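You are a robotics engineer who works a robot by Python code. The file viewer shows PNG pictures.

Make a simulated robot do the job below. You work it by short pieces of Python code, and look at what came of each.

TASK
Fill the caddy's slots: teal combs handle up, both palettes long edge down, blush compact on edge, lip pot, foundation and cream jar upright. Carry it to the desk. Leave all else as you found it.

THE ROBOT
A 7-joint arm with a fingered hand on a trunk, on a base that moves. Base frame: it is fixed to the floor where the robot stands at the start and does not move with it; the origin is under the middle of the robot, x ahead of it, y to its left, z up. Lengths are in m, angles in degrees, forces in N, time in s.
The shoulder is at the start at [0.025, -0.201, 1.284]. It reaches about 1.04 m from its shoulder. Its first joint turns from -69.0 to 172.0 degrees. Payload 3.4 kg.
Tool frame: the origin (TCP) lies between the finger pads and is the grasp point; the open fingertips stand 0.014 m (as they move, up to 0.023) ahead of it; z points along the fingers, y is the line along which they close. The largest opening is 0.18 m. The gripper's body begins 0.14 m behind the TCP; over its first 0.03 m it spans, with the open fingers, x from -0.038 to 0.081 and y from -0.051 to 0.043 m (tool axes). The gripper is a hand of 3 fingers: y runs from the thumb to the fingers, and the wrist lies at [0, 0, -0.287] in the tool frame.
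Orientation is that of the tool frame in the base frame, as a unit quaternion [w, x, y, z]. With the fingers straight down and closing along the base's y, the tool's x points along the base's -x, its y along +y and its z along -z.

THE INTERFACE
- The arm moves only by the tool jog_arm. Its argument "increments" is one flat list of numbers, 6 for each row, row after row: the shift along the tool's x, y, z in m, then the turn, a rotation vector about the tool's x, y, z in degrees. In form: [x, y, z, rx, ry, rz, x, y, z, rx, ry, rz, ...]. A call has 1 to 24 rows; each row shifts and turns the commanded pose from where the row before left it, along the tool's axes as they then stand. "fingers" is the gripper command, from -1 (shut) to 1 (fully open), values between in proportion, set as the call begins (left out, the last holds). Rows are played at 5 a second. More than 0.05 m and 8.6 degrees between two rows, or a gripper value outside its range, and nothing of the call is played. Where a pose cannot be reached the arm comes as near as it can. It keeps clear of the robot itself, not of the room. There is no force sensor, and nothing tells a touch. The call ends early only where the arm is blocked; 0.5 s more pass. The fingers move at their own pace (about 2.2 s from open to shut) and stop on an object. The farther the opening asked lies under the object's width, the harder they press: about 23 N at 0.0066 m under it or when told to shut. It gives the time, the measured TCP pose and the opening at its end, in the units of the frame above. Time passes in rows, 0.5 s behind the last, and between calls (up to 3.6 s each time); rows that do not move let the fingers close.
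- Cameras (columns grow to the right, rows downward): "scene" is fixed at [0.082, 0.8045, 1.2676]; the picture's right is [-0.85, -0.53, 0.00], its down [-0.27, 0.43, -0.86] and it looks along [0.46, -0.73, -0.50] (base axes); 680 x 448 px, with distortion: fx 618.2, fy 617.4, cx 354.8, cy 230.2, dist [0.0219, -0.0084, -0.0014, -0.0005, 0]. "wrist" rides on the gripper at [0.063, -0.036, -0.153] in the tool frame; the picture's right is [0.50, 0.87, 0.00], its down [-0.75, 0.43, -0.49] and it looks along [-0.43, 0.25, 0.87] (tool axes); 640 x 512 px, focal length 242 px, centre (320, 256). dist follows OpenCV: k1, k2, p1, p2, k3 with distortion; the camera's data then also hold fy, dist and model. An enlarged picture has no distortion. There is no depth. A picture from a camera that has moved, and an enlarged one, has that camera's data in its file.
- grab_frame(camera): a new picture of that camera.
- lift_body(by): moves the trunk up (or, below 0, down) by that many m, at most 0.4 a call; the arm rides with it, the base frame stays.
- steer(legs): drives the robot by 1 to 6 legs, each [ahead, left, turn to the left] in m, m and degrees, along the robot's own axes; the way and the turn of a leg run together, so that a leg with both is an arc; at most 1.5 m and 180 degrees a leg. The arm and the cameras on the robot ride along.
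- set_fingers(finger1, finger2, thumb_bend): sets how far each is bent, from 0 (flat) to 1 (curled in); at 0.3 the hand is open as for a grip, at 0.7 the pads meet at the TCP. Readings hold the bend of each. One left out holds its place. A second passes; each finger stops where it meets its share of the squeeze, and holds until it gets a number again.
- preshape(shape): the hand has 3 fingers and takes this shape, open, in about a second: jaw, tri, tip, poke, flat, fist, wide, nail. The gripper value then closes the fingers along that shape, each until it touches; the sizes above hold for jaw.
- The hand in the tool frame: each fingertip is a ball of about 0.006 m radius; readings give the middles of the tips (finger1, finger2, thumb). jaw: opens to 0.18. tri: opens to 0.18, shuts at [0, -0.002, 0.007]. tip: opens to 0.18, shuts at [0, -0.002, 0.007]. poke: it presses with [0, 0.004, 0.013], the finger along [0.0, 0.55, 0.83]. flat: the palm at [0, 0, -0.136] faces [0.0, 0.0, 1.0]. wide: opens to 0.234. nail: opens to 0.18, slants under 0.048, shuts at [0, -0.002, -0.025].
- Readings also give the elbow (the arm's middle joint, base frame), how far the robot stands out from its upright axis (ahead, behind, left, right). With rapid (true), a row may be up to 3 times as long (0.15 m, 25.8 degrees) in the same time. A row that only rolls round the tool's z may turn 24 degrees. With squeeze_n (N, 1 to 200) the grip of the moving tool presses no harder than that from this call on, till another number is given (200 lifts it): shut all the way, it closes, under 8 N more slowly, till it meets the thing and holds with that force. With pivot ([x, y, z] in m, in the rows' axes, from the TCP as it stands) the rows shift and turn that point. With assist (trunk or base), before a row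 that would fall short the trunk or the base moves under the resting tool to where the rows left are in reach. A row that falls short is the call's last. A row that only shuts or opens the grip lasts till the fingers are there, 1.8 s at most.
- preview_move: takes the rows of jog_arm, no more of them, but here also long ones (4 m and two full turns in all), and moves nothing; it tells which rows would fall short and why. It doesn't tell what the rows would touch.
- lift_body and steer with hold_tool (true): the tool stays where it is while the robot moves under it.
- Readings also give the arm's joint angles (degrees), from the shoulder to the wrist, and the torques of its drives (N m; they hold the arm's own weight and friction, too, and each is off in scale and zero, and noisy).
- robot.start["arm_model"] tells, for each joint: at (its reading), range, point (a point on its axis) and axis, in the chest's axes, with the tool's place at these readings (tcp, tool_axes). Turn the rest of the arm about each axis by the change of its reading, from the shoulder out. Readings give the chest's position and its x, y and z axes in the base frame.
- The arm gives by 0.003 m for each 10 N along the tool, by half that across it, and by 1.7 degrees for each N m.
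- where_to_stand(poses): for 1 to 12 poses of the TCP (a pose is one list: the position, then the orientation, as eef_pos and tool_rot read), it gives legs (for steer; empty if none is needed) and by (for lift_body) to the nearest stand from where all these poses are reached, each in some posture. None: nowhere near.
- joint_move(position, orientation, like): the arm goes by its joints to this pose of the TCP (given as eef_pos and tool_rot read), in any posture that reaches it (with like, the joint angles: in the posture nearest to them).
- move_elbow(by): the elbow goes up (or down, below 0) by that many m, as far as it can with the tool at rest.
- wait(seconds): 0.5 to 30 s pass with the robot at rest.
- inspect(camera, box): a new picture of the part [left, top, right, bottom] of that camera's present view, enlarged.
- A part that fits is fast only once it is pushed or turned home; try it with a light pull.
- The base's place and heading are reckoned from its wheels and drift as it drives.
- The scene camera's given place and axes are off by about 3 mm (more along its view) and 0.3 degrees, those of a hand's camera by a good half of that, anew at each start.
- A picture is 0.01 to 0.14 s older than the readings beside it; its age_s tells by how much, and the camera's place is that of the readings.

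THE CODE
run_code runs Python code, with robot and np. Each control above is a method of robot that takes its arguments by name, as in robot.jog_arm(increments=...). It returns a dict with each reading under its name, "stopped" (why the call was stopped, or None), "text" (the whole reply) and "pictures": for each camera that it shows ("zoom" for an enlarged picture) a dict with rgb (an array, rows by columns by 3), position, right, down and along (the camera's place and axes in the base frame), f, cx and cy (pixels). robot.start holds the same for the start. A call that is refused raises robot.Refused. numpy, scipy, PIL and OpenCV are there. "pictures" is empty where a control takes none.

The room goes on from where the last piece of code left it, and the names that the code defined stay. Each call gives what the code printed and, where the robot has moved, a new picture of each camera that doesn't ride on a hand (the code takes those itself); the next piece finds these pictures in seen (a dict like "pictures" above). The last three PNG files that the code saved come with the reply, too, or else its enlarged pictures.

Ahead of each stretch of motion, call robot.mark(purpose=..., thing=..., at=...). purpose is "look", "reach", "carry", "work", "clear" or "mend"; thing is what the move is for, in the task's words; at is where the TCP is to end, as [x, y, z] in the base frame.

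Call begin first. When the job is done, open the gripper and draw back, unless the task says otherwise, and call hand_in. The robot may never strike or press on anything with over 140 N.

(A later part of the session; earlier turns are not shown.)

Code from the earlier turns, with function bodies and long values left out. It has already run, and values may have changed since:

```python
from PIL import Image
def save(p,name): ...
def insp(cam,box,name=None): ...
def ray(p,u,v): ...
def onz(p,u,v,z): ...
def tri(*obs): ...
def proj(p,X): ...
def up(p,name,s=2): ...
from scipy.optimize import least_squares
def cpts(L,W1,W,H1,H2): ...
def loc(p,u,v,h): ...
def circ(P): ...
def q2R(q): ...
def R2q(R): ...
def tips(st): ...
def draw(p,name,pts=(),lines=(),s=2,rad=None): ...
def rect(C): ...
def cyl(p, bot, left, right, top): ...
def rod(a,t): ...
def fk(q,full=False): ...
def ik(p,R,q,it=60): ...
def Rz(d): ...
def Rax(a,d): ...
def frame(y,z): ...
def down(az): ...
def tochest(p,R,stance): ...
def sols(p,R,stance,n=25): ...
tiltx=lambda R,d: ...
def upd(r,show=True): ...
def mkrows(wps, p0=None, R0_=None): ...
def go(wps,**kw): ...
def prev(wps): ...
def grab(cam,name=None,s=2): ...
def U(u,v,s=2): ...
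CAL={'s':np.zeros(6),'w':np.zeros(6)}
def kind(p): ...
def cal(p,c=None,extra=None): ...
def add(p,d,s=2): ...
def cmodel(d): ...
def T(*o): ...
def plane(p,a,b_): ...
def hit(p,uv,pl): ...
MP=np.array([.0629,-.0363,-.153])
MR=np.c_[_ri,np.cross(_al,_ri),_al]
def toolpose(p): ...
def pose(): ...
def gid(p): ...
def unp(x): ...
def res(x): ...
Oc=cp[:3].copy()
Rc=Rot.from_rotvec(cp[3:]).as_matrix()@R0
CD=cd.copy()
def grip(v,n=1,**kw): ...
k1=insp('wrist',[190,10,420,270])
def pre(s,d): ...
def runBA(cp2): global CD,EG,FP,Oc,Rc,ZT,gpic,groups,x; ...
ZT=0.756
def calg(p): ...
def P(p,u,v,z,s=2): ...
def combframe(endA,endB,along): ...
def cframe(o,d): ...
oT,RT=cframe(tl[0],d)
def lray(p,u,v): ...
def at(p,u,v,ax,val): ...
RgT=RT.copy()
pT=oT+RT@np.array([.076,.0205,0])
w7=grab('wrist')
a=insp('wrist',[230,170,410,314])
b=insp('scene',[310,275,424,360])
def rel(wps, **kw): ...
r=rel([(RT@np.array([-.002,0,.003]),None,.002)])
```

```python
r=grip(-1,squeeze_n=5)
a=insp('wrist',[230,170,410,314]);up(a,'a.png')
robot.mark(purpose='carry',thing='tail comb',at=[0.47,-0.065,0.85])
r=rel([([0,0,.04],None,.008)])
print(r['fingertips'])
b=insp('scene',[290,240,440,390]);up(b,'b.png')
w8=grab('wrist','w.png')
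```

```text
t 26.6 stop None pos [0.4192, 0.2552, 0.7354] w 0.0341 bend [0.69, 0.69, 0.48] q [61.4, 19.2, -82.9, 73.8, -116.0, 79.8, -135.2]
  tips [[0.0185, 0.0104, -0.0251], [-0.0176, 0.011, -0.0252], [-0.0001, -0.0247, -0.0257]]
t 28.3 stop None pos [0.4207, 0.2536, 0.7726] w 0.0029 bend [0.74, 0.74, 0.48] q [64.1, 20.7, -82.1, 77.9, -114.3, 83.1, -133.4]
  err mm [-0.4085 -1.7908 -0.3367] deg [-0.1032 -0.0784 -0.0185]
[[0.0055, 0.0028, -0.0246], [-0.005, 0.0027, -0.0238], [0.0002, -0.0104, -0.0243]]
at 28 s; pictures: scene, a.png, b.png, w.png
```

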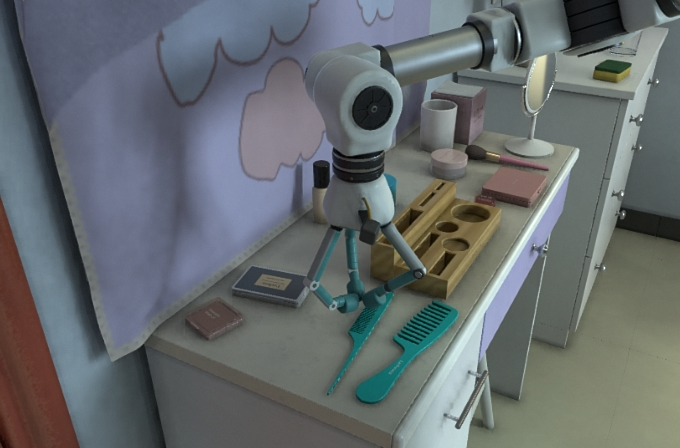

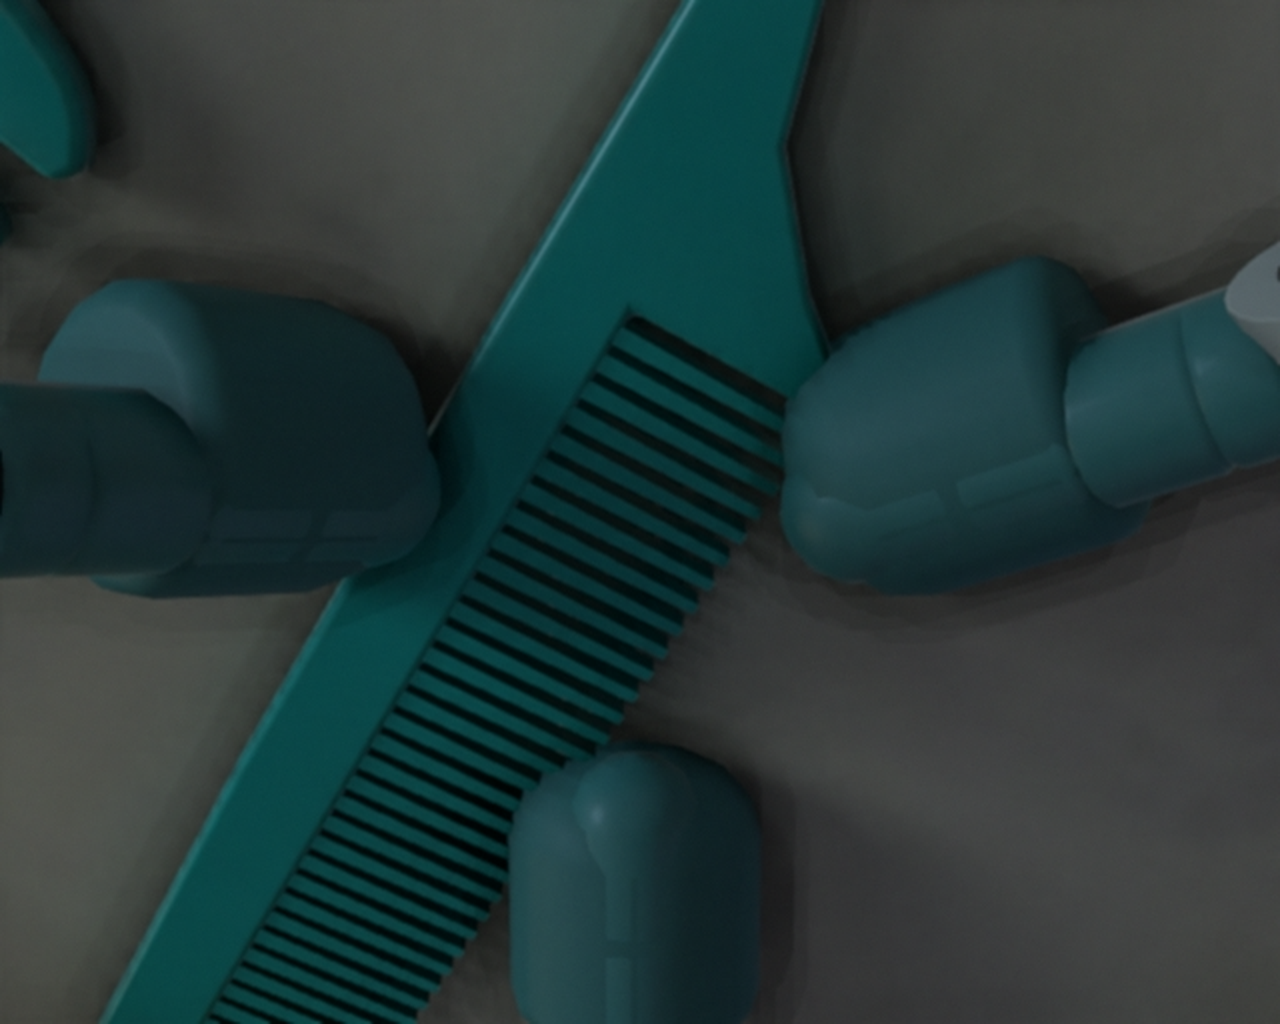

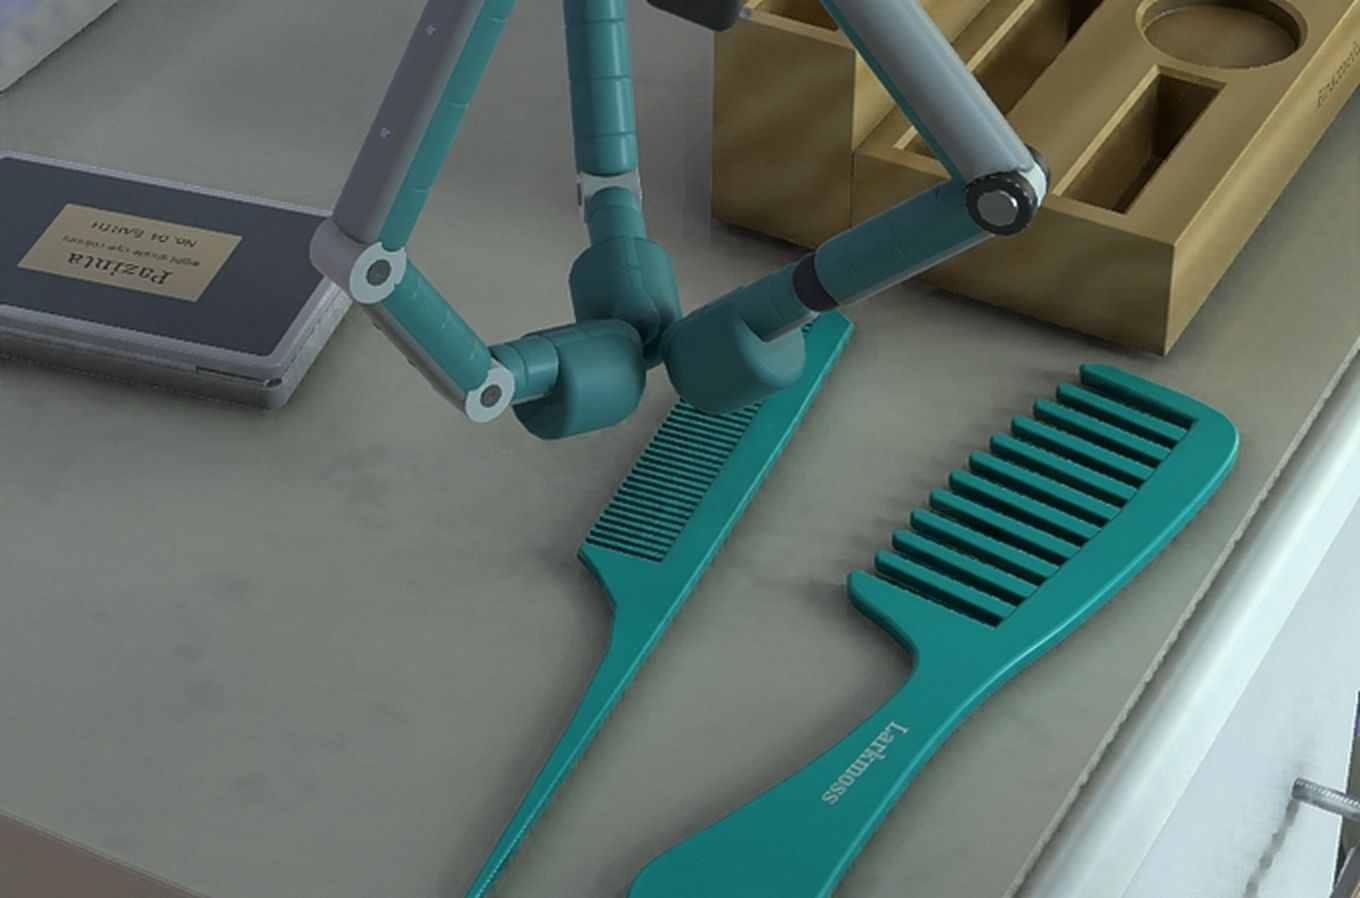

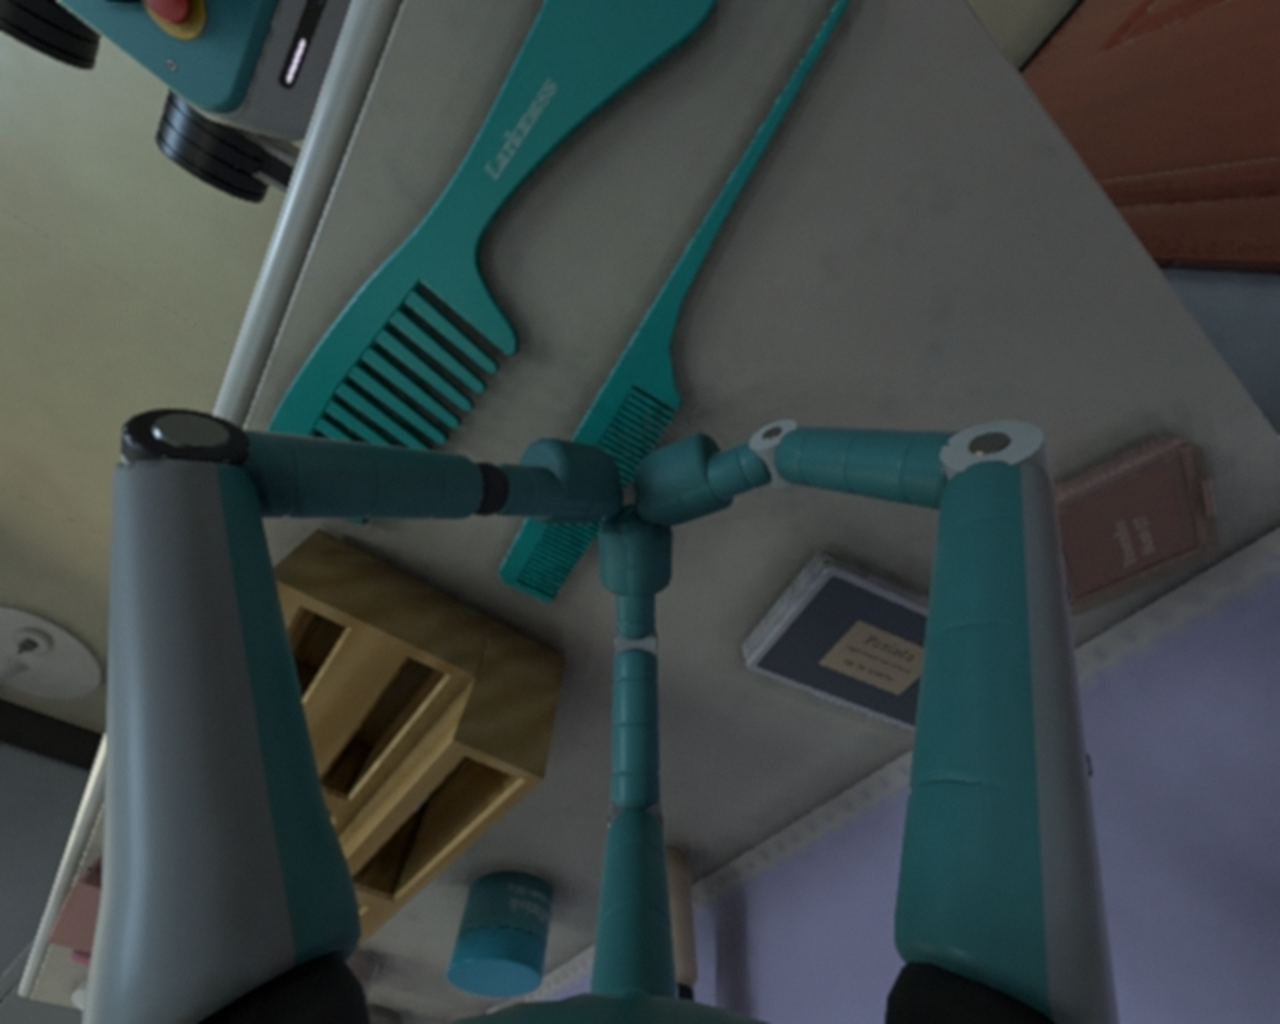

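```python
def pnp(obs,M,p,prior=(.002,.004)):
    # camera correction from known points
    def res(e):
        r=[(proj(cal(pp,None,e),M[k])[0]-U(u,v))*242/pp['f']/.3 for pp,k,u,v in obs]
        return np.r_[np.ravel(r),e[:3]/prior[0],e[3:]/prior[1]]
    f=least_squares(res,np.zeros(6),x_scale=.01);print('pnp',f.x[:3]*1e3,np.degrees(f.x[3:]),np.abs(f.fun).max());return f.x
def CM(): return {k:Oc+Rc@np.array(v) for k,v in cmodel(CD).items()}
a=insp('wrist',[230,170,410,314]);up(a,'a.png')
draw(cal(w8),'w.png',list(CM().values())+[FP[k] for k in ('Ta','Tb','Wa','Wb','L1','L2','L3','L4')])
b=insp('scene',[310,275,424,360]);draw(cal(b),'b.png',[FP[k] for k in ('Ta','Tb','Wa','Wb')])
```

```text
at 28 s; pictures: a.png, w.png, b.png
```

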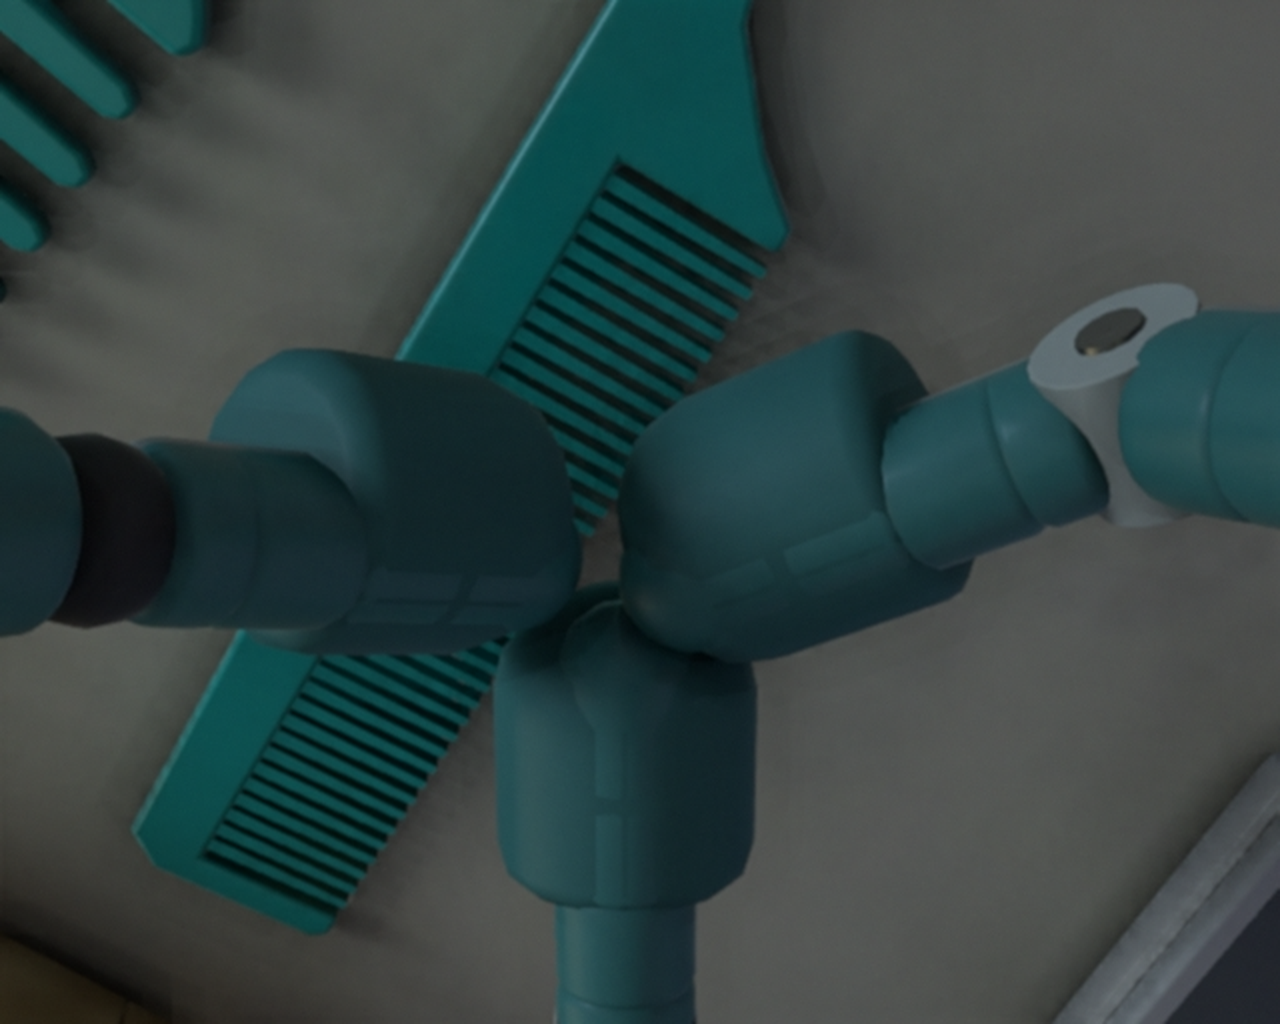

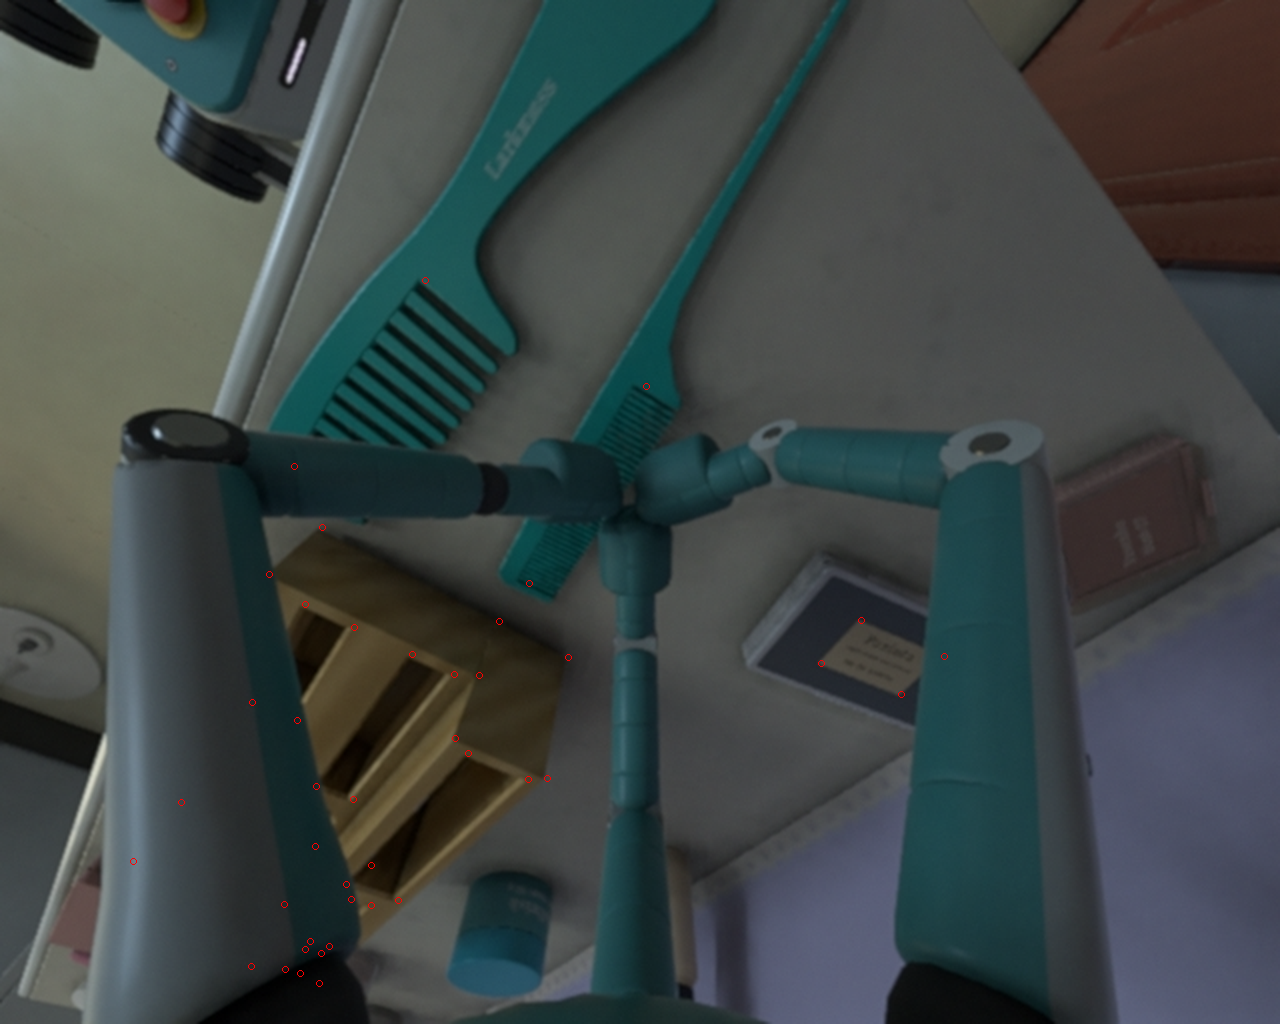

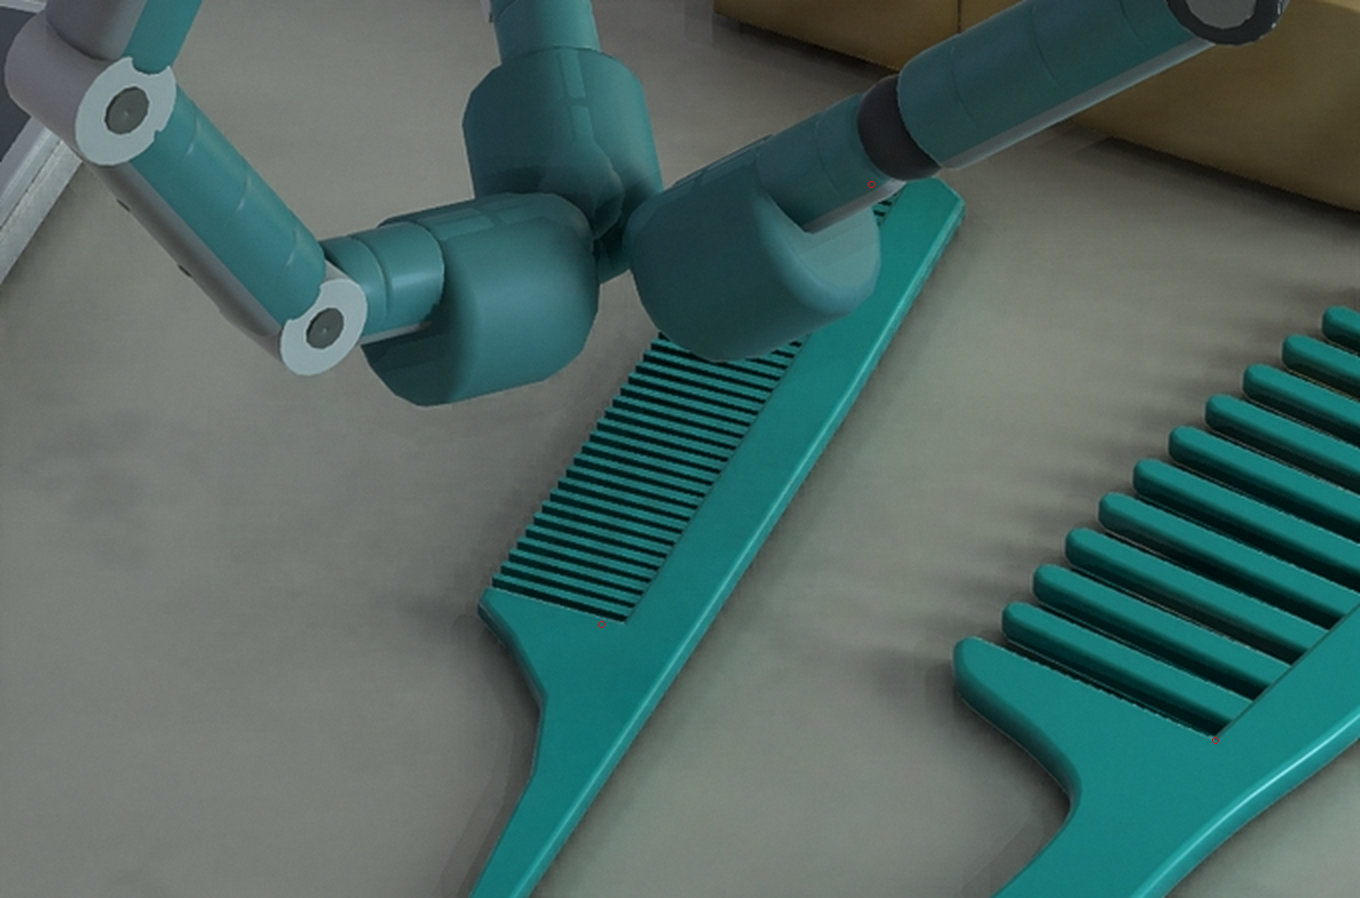

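```python
def PW(p,u,v,z,s=2): return onz(cal(p),*U(u,v,s),z)
LT={k:(P(k1,u,v,ZT+.003)-oT)@RT for k,(u,v) in dict(Ta=(756,665),Tb=(578,953)).items()};print(LT)
A=PW(a,620,157,ZT+.003);B=PW(a,202,856,ZT+.003)
ang=np.degrees(np.arctan2(*(A-B)[[1,0]]))+np.degrees(np.arctan2(*(LT['Ta']-LT['Tb'])[[1,0]]));print(A,B,np.linalg.norm(A-B),ang)
RT2=down(ang-90);oT2=A-RT2@LT['Ta'];p,R=pose();print('tcp in comb',(p-oT2)@RT2)
rf=.025
tgt=oT2+RT2@np.array([.075,.0265+.006+.0025-rf/2,0]);tgt[2]=ZT+.034
robot.mark(purpose='mend',thing='tail comb',at=[float(tgt[0]),float(tgt[1]),ZT+.012])
r=go([(tgt,RT2,.01)],fingers=-0.4)
def bend(r_): return .3+(.096-r_)/.225
r=upd(robot.set_fingers(finger1=bend(rf),finger2=bend(rf),thumb_bend=bend(.034)));print(r['fingertips'])
```

```text
{'Ta': array([0.0981, 0.0091, 0.    ]), 'Tb': array([-0.0003,  0.0082,  0.    ])}
[0.3998 0.2726 0.759 ] [0.4162 0.1758 0.759 ] 0.09816057379023367 100.17200793502091
tcp in comb [ 0.0745  0.0241 -0.0143]
t 29.3 stop None pos [0.419, 0.2538, 0.789] w 0.0539 bend [0.61, 0.61, 0.48] q [65.1, 21.5, -81.6, 80.1, -113.7, 84.1, -131.8]
  err mm [ 1.0426  1.216  -0.02  ] deg [ 0.2277 -0.2427 -0.1208]
t 30.8 stop None pos [0.4187, 0.2539, 0.789] w 0.0319 bend [0.65, 0.65, 0.48] q [65.1, 21.4, -81.6, 80.0, -113.7, 84.2, -131.8]
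[[0.021, 0.0134, -0.0119], [-0.0208, 0.0126, -0.0132], [-0.0005, -0.0292, -0.011]]
at 31 s; pictures: scene
```

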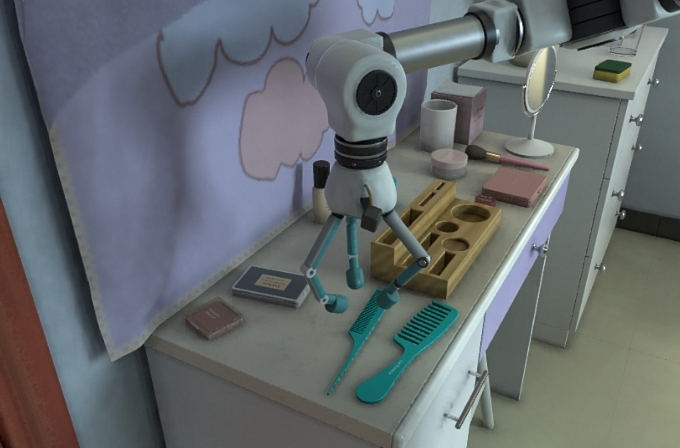

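```python
print(r['text'])
a=insp('wrist',[230,170,410,314]);p,R=pose();draw(cal(a),'a.png',p+np.array(r['fingertips'])@R.T,rad=.006)
b=insp('scene',[290,240,440,339]);draw(cal(b),'b.png',p+np.array(r['fingertips'])@R.T,rad=.006)
```

```text
t: 30.8
eef_pos: [0.4187, 0.2539, 0.789]
tool_rot: [0.0, 0.643, 0.766, 0.002]
gripper_width: 0.0319
shape: fingers
bend: [0.65, 0.65, 0.48]
fingertips: [[0.021, 0.0134, -0.0119], [-0.0208, 0.0126, -0.0132], [-0.0005, -0.0292, -0.011]]
joint angles: [65.1, 21.4, -81.6, 80.0, -113.7, 84.2, -131.8]
joint torques: [23.22, -0.27, 8.93, 3.36, 0.89, 0.01, -0.01]
elbow: [0.2582, -0.061, 1.1256]
trunk travel left (down, up): [-0.39, 0.152]
robot x, y, heading: [-0.1011, 0.2455, 0.3]
stands out: [0.625, 0.273, 0.262, 0.392]
chest position: [-0.0909, 0.2456, 1.2837]
chest axes: [[0.9998, 0.0035, -0.0214], [-0.0034, 1.0, 0.0028], [0.0214, -0.0027, 0.9998]]
at 31 s; pictures: a.png, b.png
```

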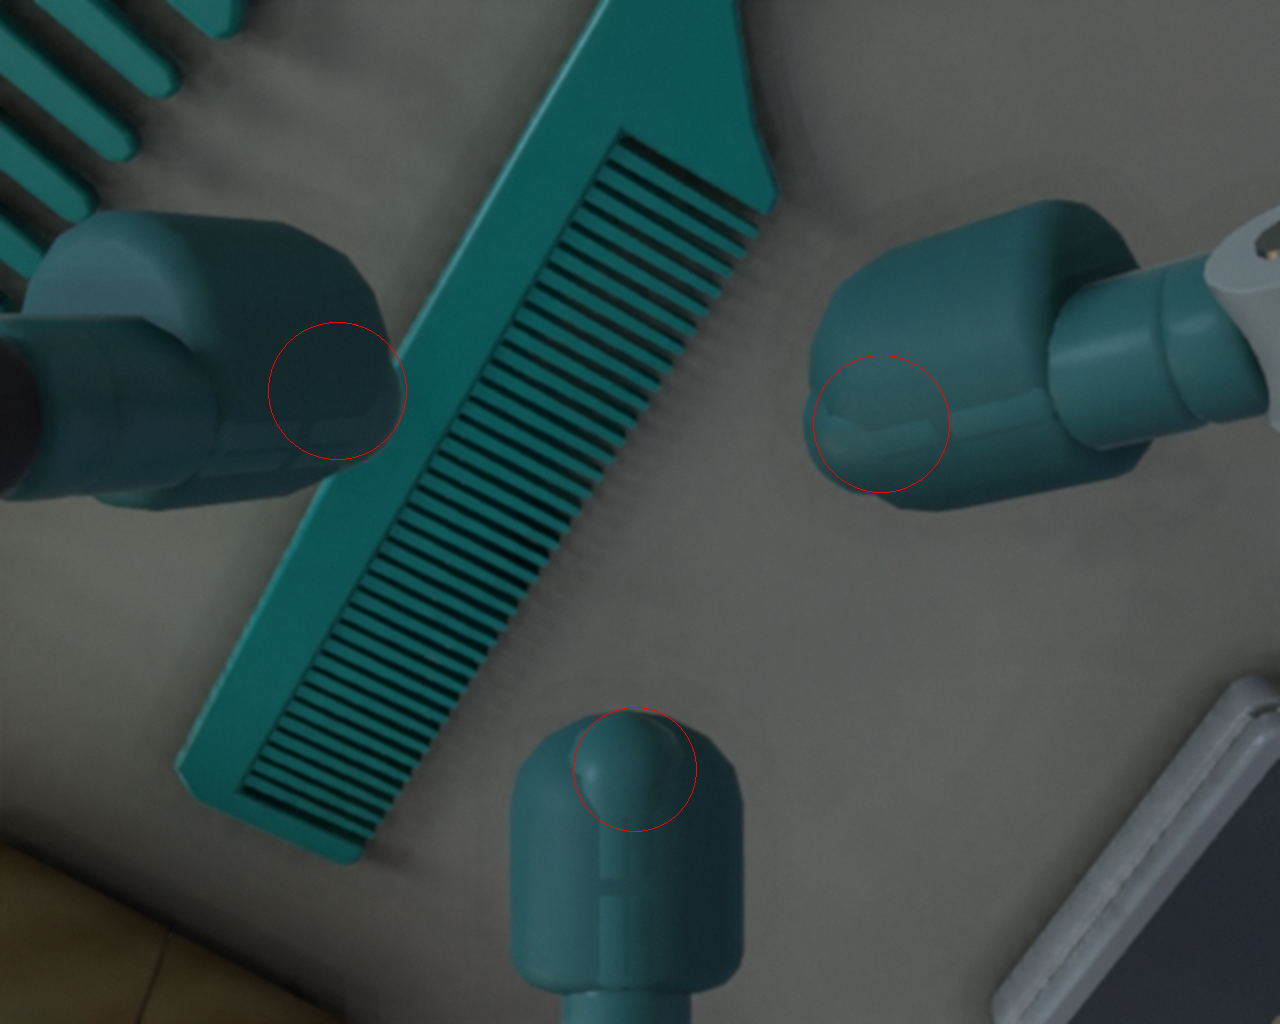

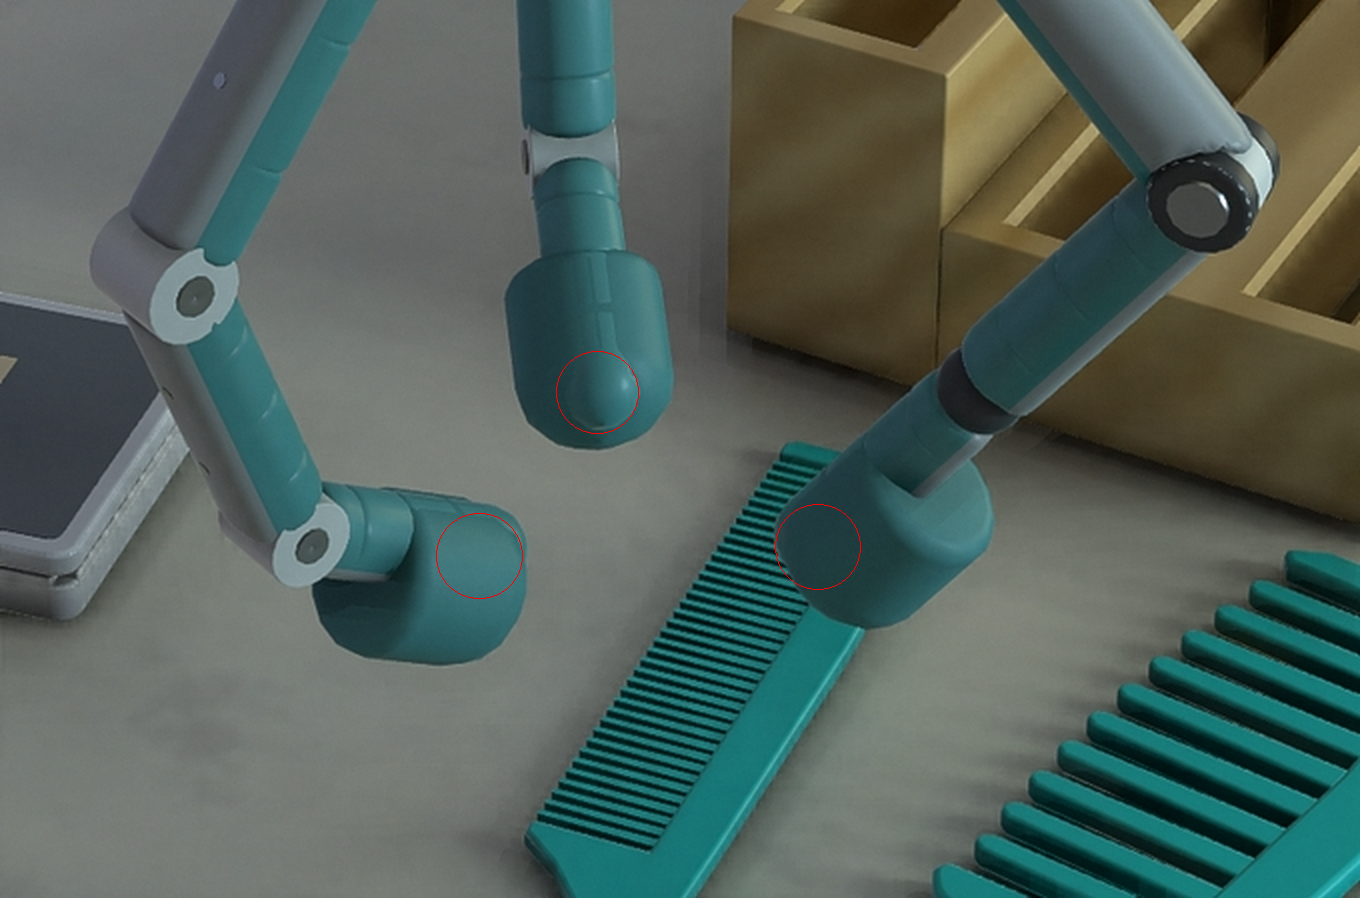

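```python
im=Image.fromarray(w7['rgb']).crop((120,200,520,480)).resize((1600,1120),Image.LANCZOS);im.save('a.png')
t1=insp('scene',[318,368,358,404]);up(t1,'b.png')
t2=insp('scene',[372,284,412,320]);up(t2,'c.png')
print(t1['f'],t2['f'])
```

```text
7724.9 7706.9
at 31 s; pictures: a.png, b.png, c.png
```

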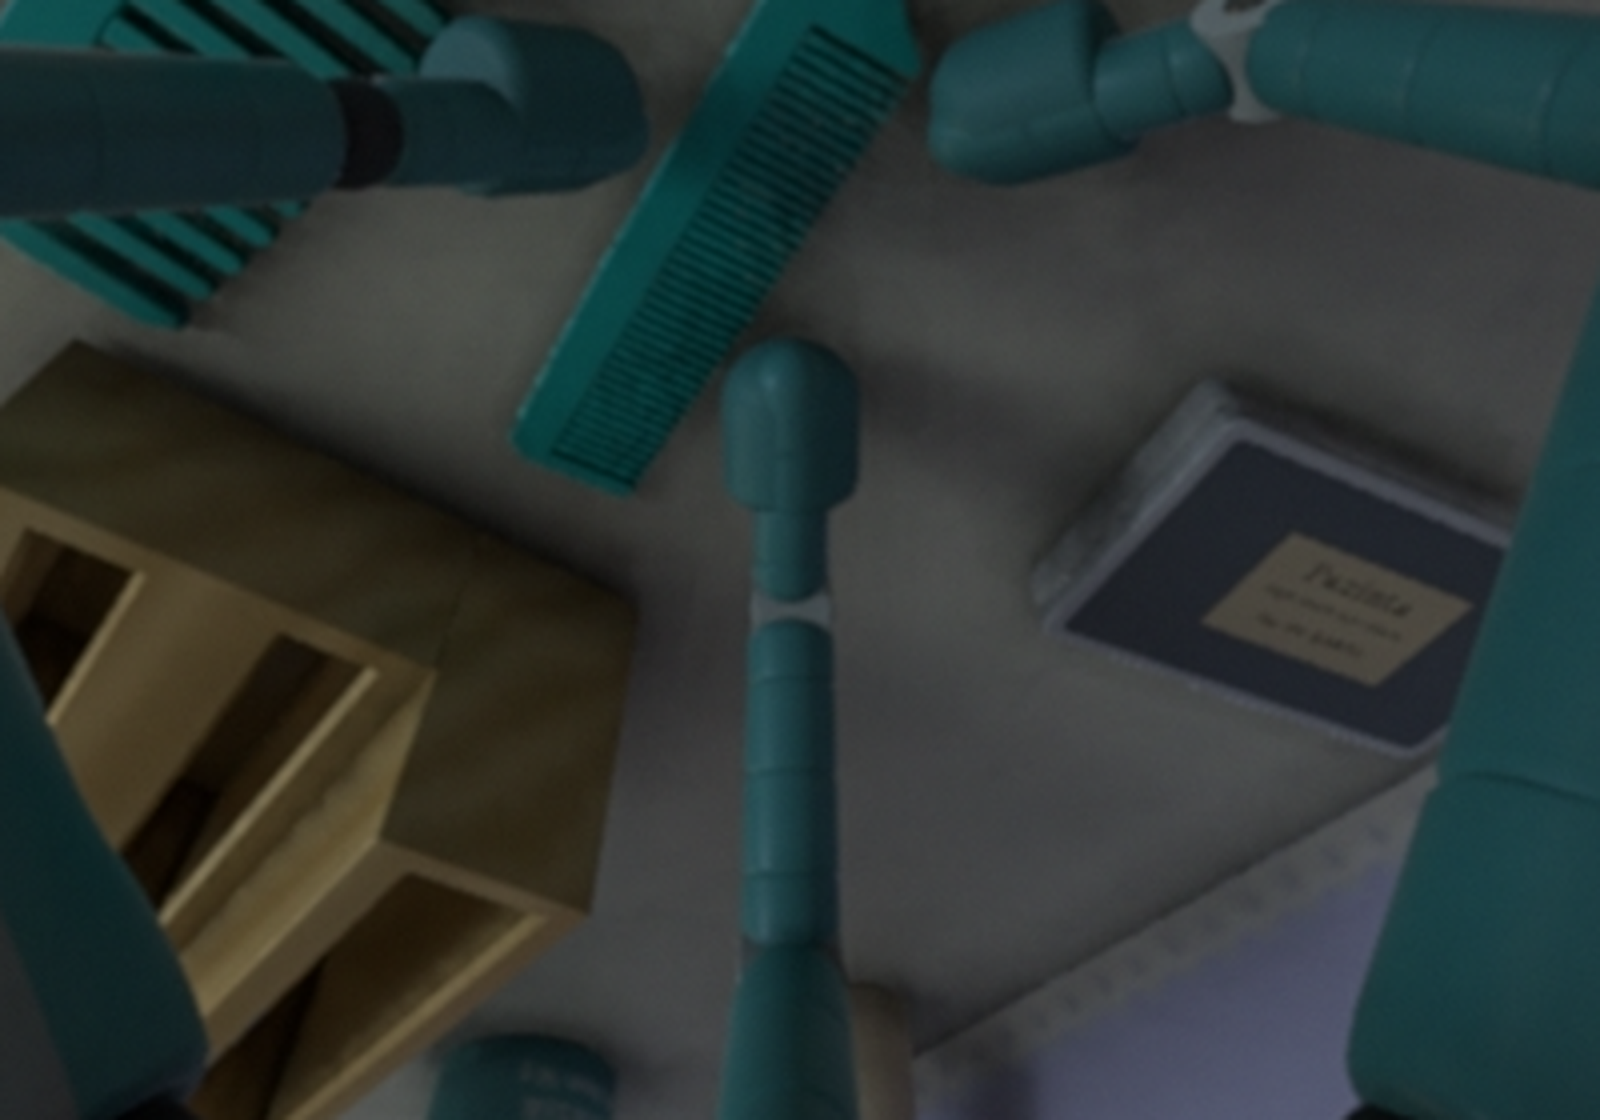

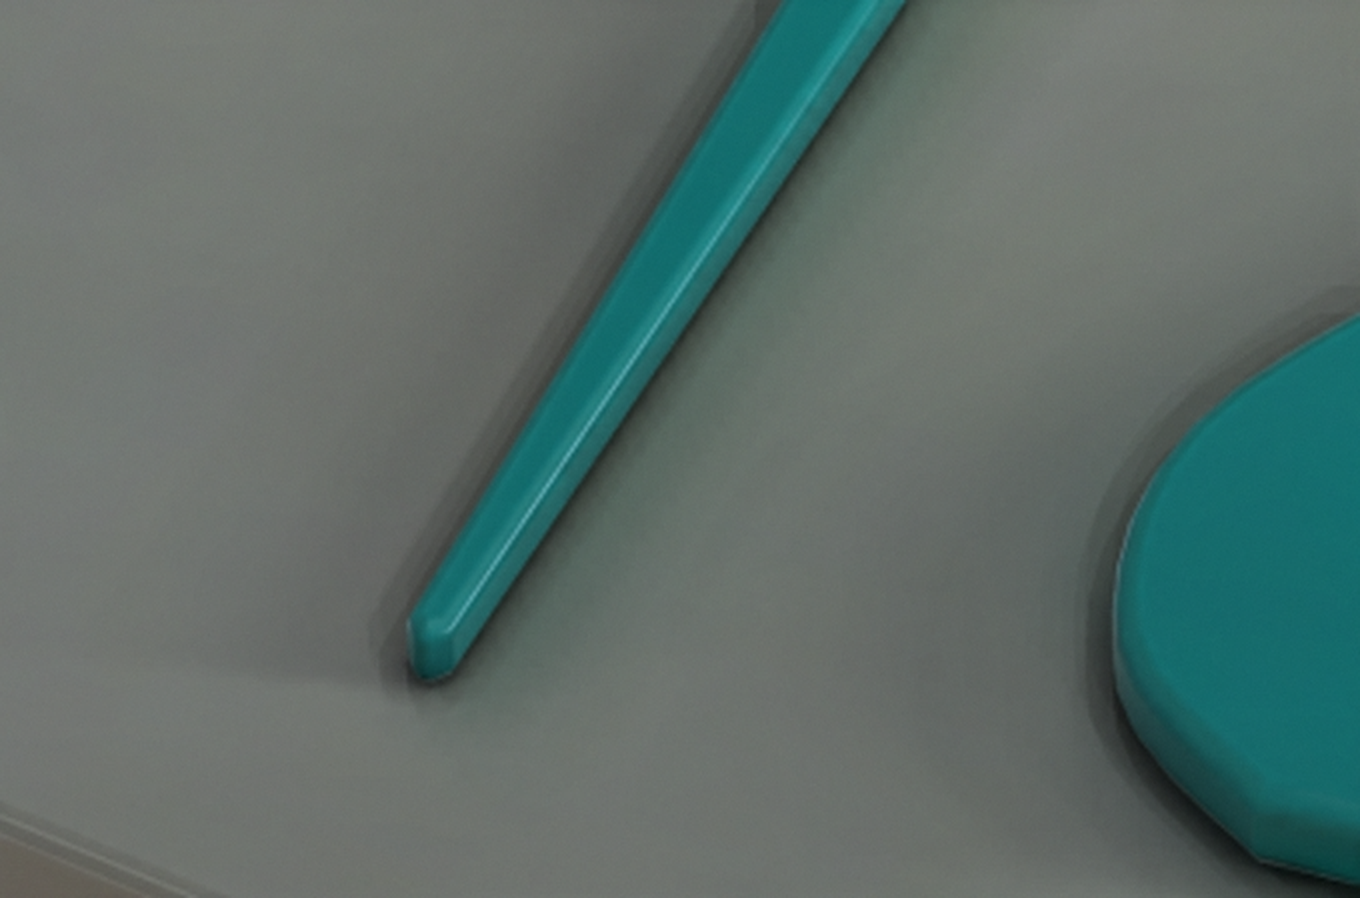

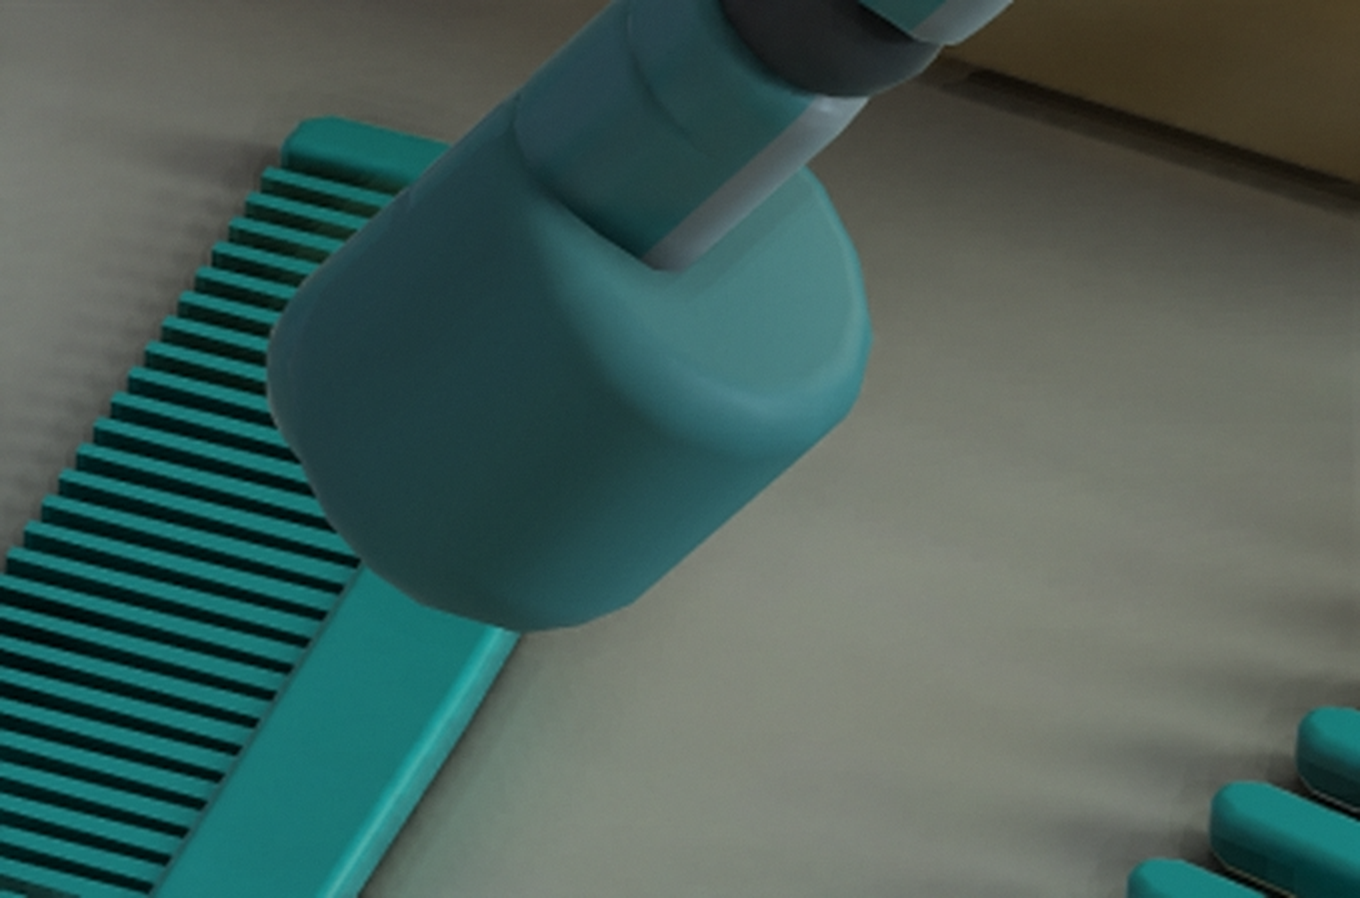

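```python
M=CM();M.update(FP)
d=dict(L1=(1294,532),L2=(1474,604),L3=(1374,688),L4=(1202,622),nfb=(77,339),nm1=(434,672),nm2=(381,839),nb2=(587,913),nb0=(638,614),sh_nf=(25,523),sh_nb=(147,574),lo_nf=(281,630),lo_nb=(378,672),bk_nf=(409,871),bk_nb=(546,919),Ta=(816,22),Tb=(550,456))
e=pnp([(w7,k,(120+(u+.5)/4)*2-.5,(200+(v+.5)/4)*2-.5) for k,(u,v) in d.items()],M,w7)
print(toolpose(w7)[0],toolpose(cal(w7,e))[0],'ball centre at touch',toolpose(cal(w7,e))[0][2]-.0117+.0246)
```

```text
pnp [-1.2467  1.8362 -0.1551] [0.3531 0.1755 0.0156] 4.978684770281916
[0.4181 0.2536 0.7472] [0.4179 0.2527 0.7478] ball centre at touch 0.7607118445453888
at 31 s; pictures: none, as the robot has not moved
```

```python
def toolcam(p):
    q=dict(p);q['position']=MP;q['right'],q['down'],q['along']=MR.T;return cal(q,CAL['w'])
tc=toolcam(a)
for z in (-.0238,-.022):
    print([onz(tc,*U(u,v),z)[:2]*1000 for u,v in [(683,0),(345,578),(100,1020),(783,460),(600,742),(420,1010)]])
print(proj(tc,np.array([[0.0185, 0.0104, -0.0251], [-0.0176, 0.011, -0.0252], [-0.0001, -0.0247, -0.0257]]))*2)
```

```text
[array([ 44.4041, -21.0966]), array([ -9.8673, -21.8417]), array([-66.627 , -21.4854]), array([17.8217,  4.2387]), array([-13.5043,   4.8955]), array([-49.7097,   5.1329])]
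[array([ 44.1585, -20.9012]), array([-10.8773, -21.6568]), array([-68.4364, -21.2955]), array([17.2016,  4.7909]), array([-14.5655,   5.4569]), array([-51.2809,   5.6977])]
[[853.1976 495.3186]
 [636.7769 812.2827]
 [361.9529 481.4423]]
at 31 s; pictures: none, as the robot has not moved
```

```python
r=upd(robot.preshape(shape='jaw'))
r=upd(robot.set_fingers(finger1=.7,finger2=.7,thumb_bend=.545));print(r['fingertips'])
b=insp('scene',[290,240,440,339]);p,R=pose();draw(cal(b),'b.png',p+np.array(r['fingertips'])@R.T,rad=.006)
a=insp('wrist',[230,170,410,314]);draw(cal(a),'a.png',p+np.array(r['fingertips'])@R.T,rad=.006)
```

```text
t 31.7 stop None pos [0.4187, 0.2539, 0.789] w 0.18 bend [0.3, 0.31, 0.29] q [65.1, 21.4, -81.6, 80.0, -113.7, 84.2, -131.8]
t 33.2 stop None pos [0.4187, 0.2538, 0.789] w 0.1121 bend [0.41, 0.42, 0.32] q [65.1, 21.4, -81.6, 80.0, -113.7, 84.2, -131.8]
[[0.0604, 0.036, 0.0145], [-0.0596, 0.0351, 0.0141], [-0.0001, -0.0753, 0.012]]
at 33 s; pictures: scene, b.png, a.png
```

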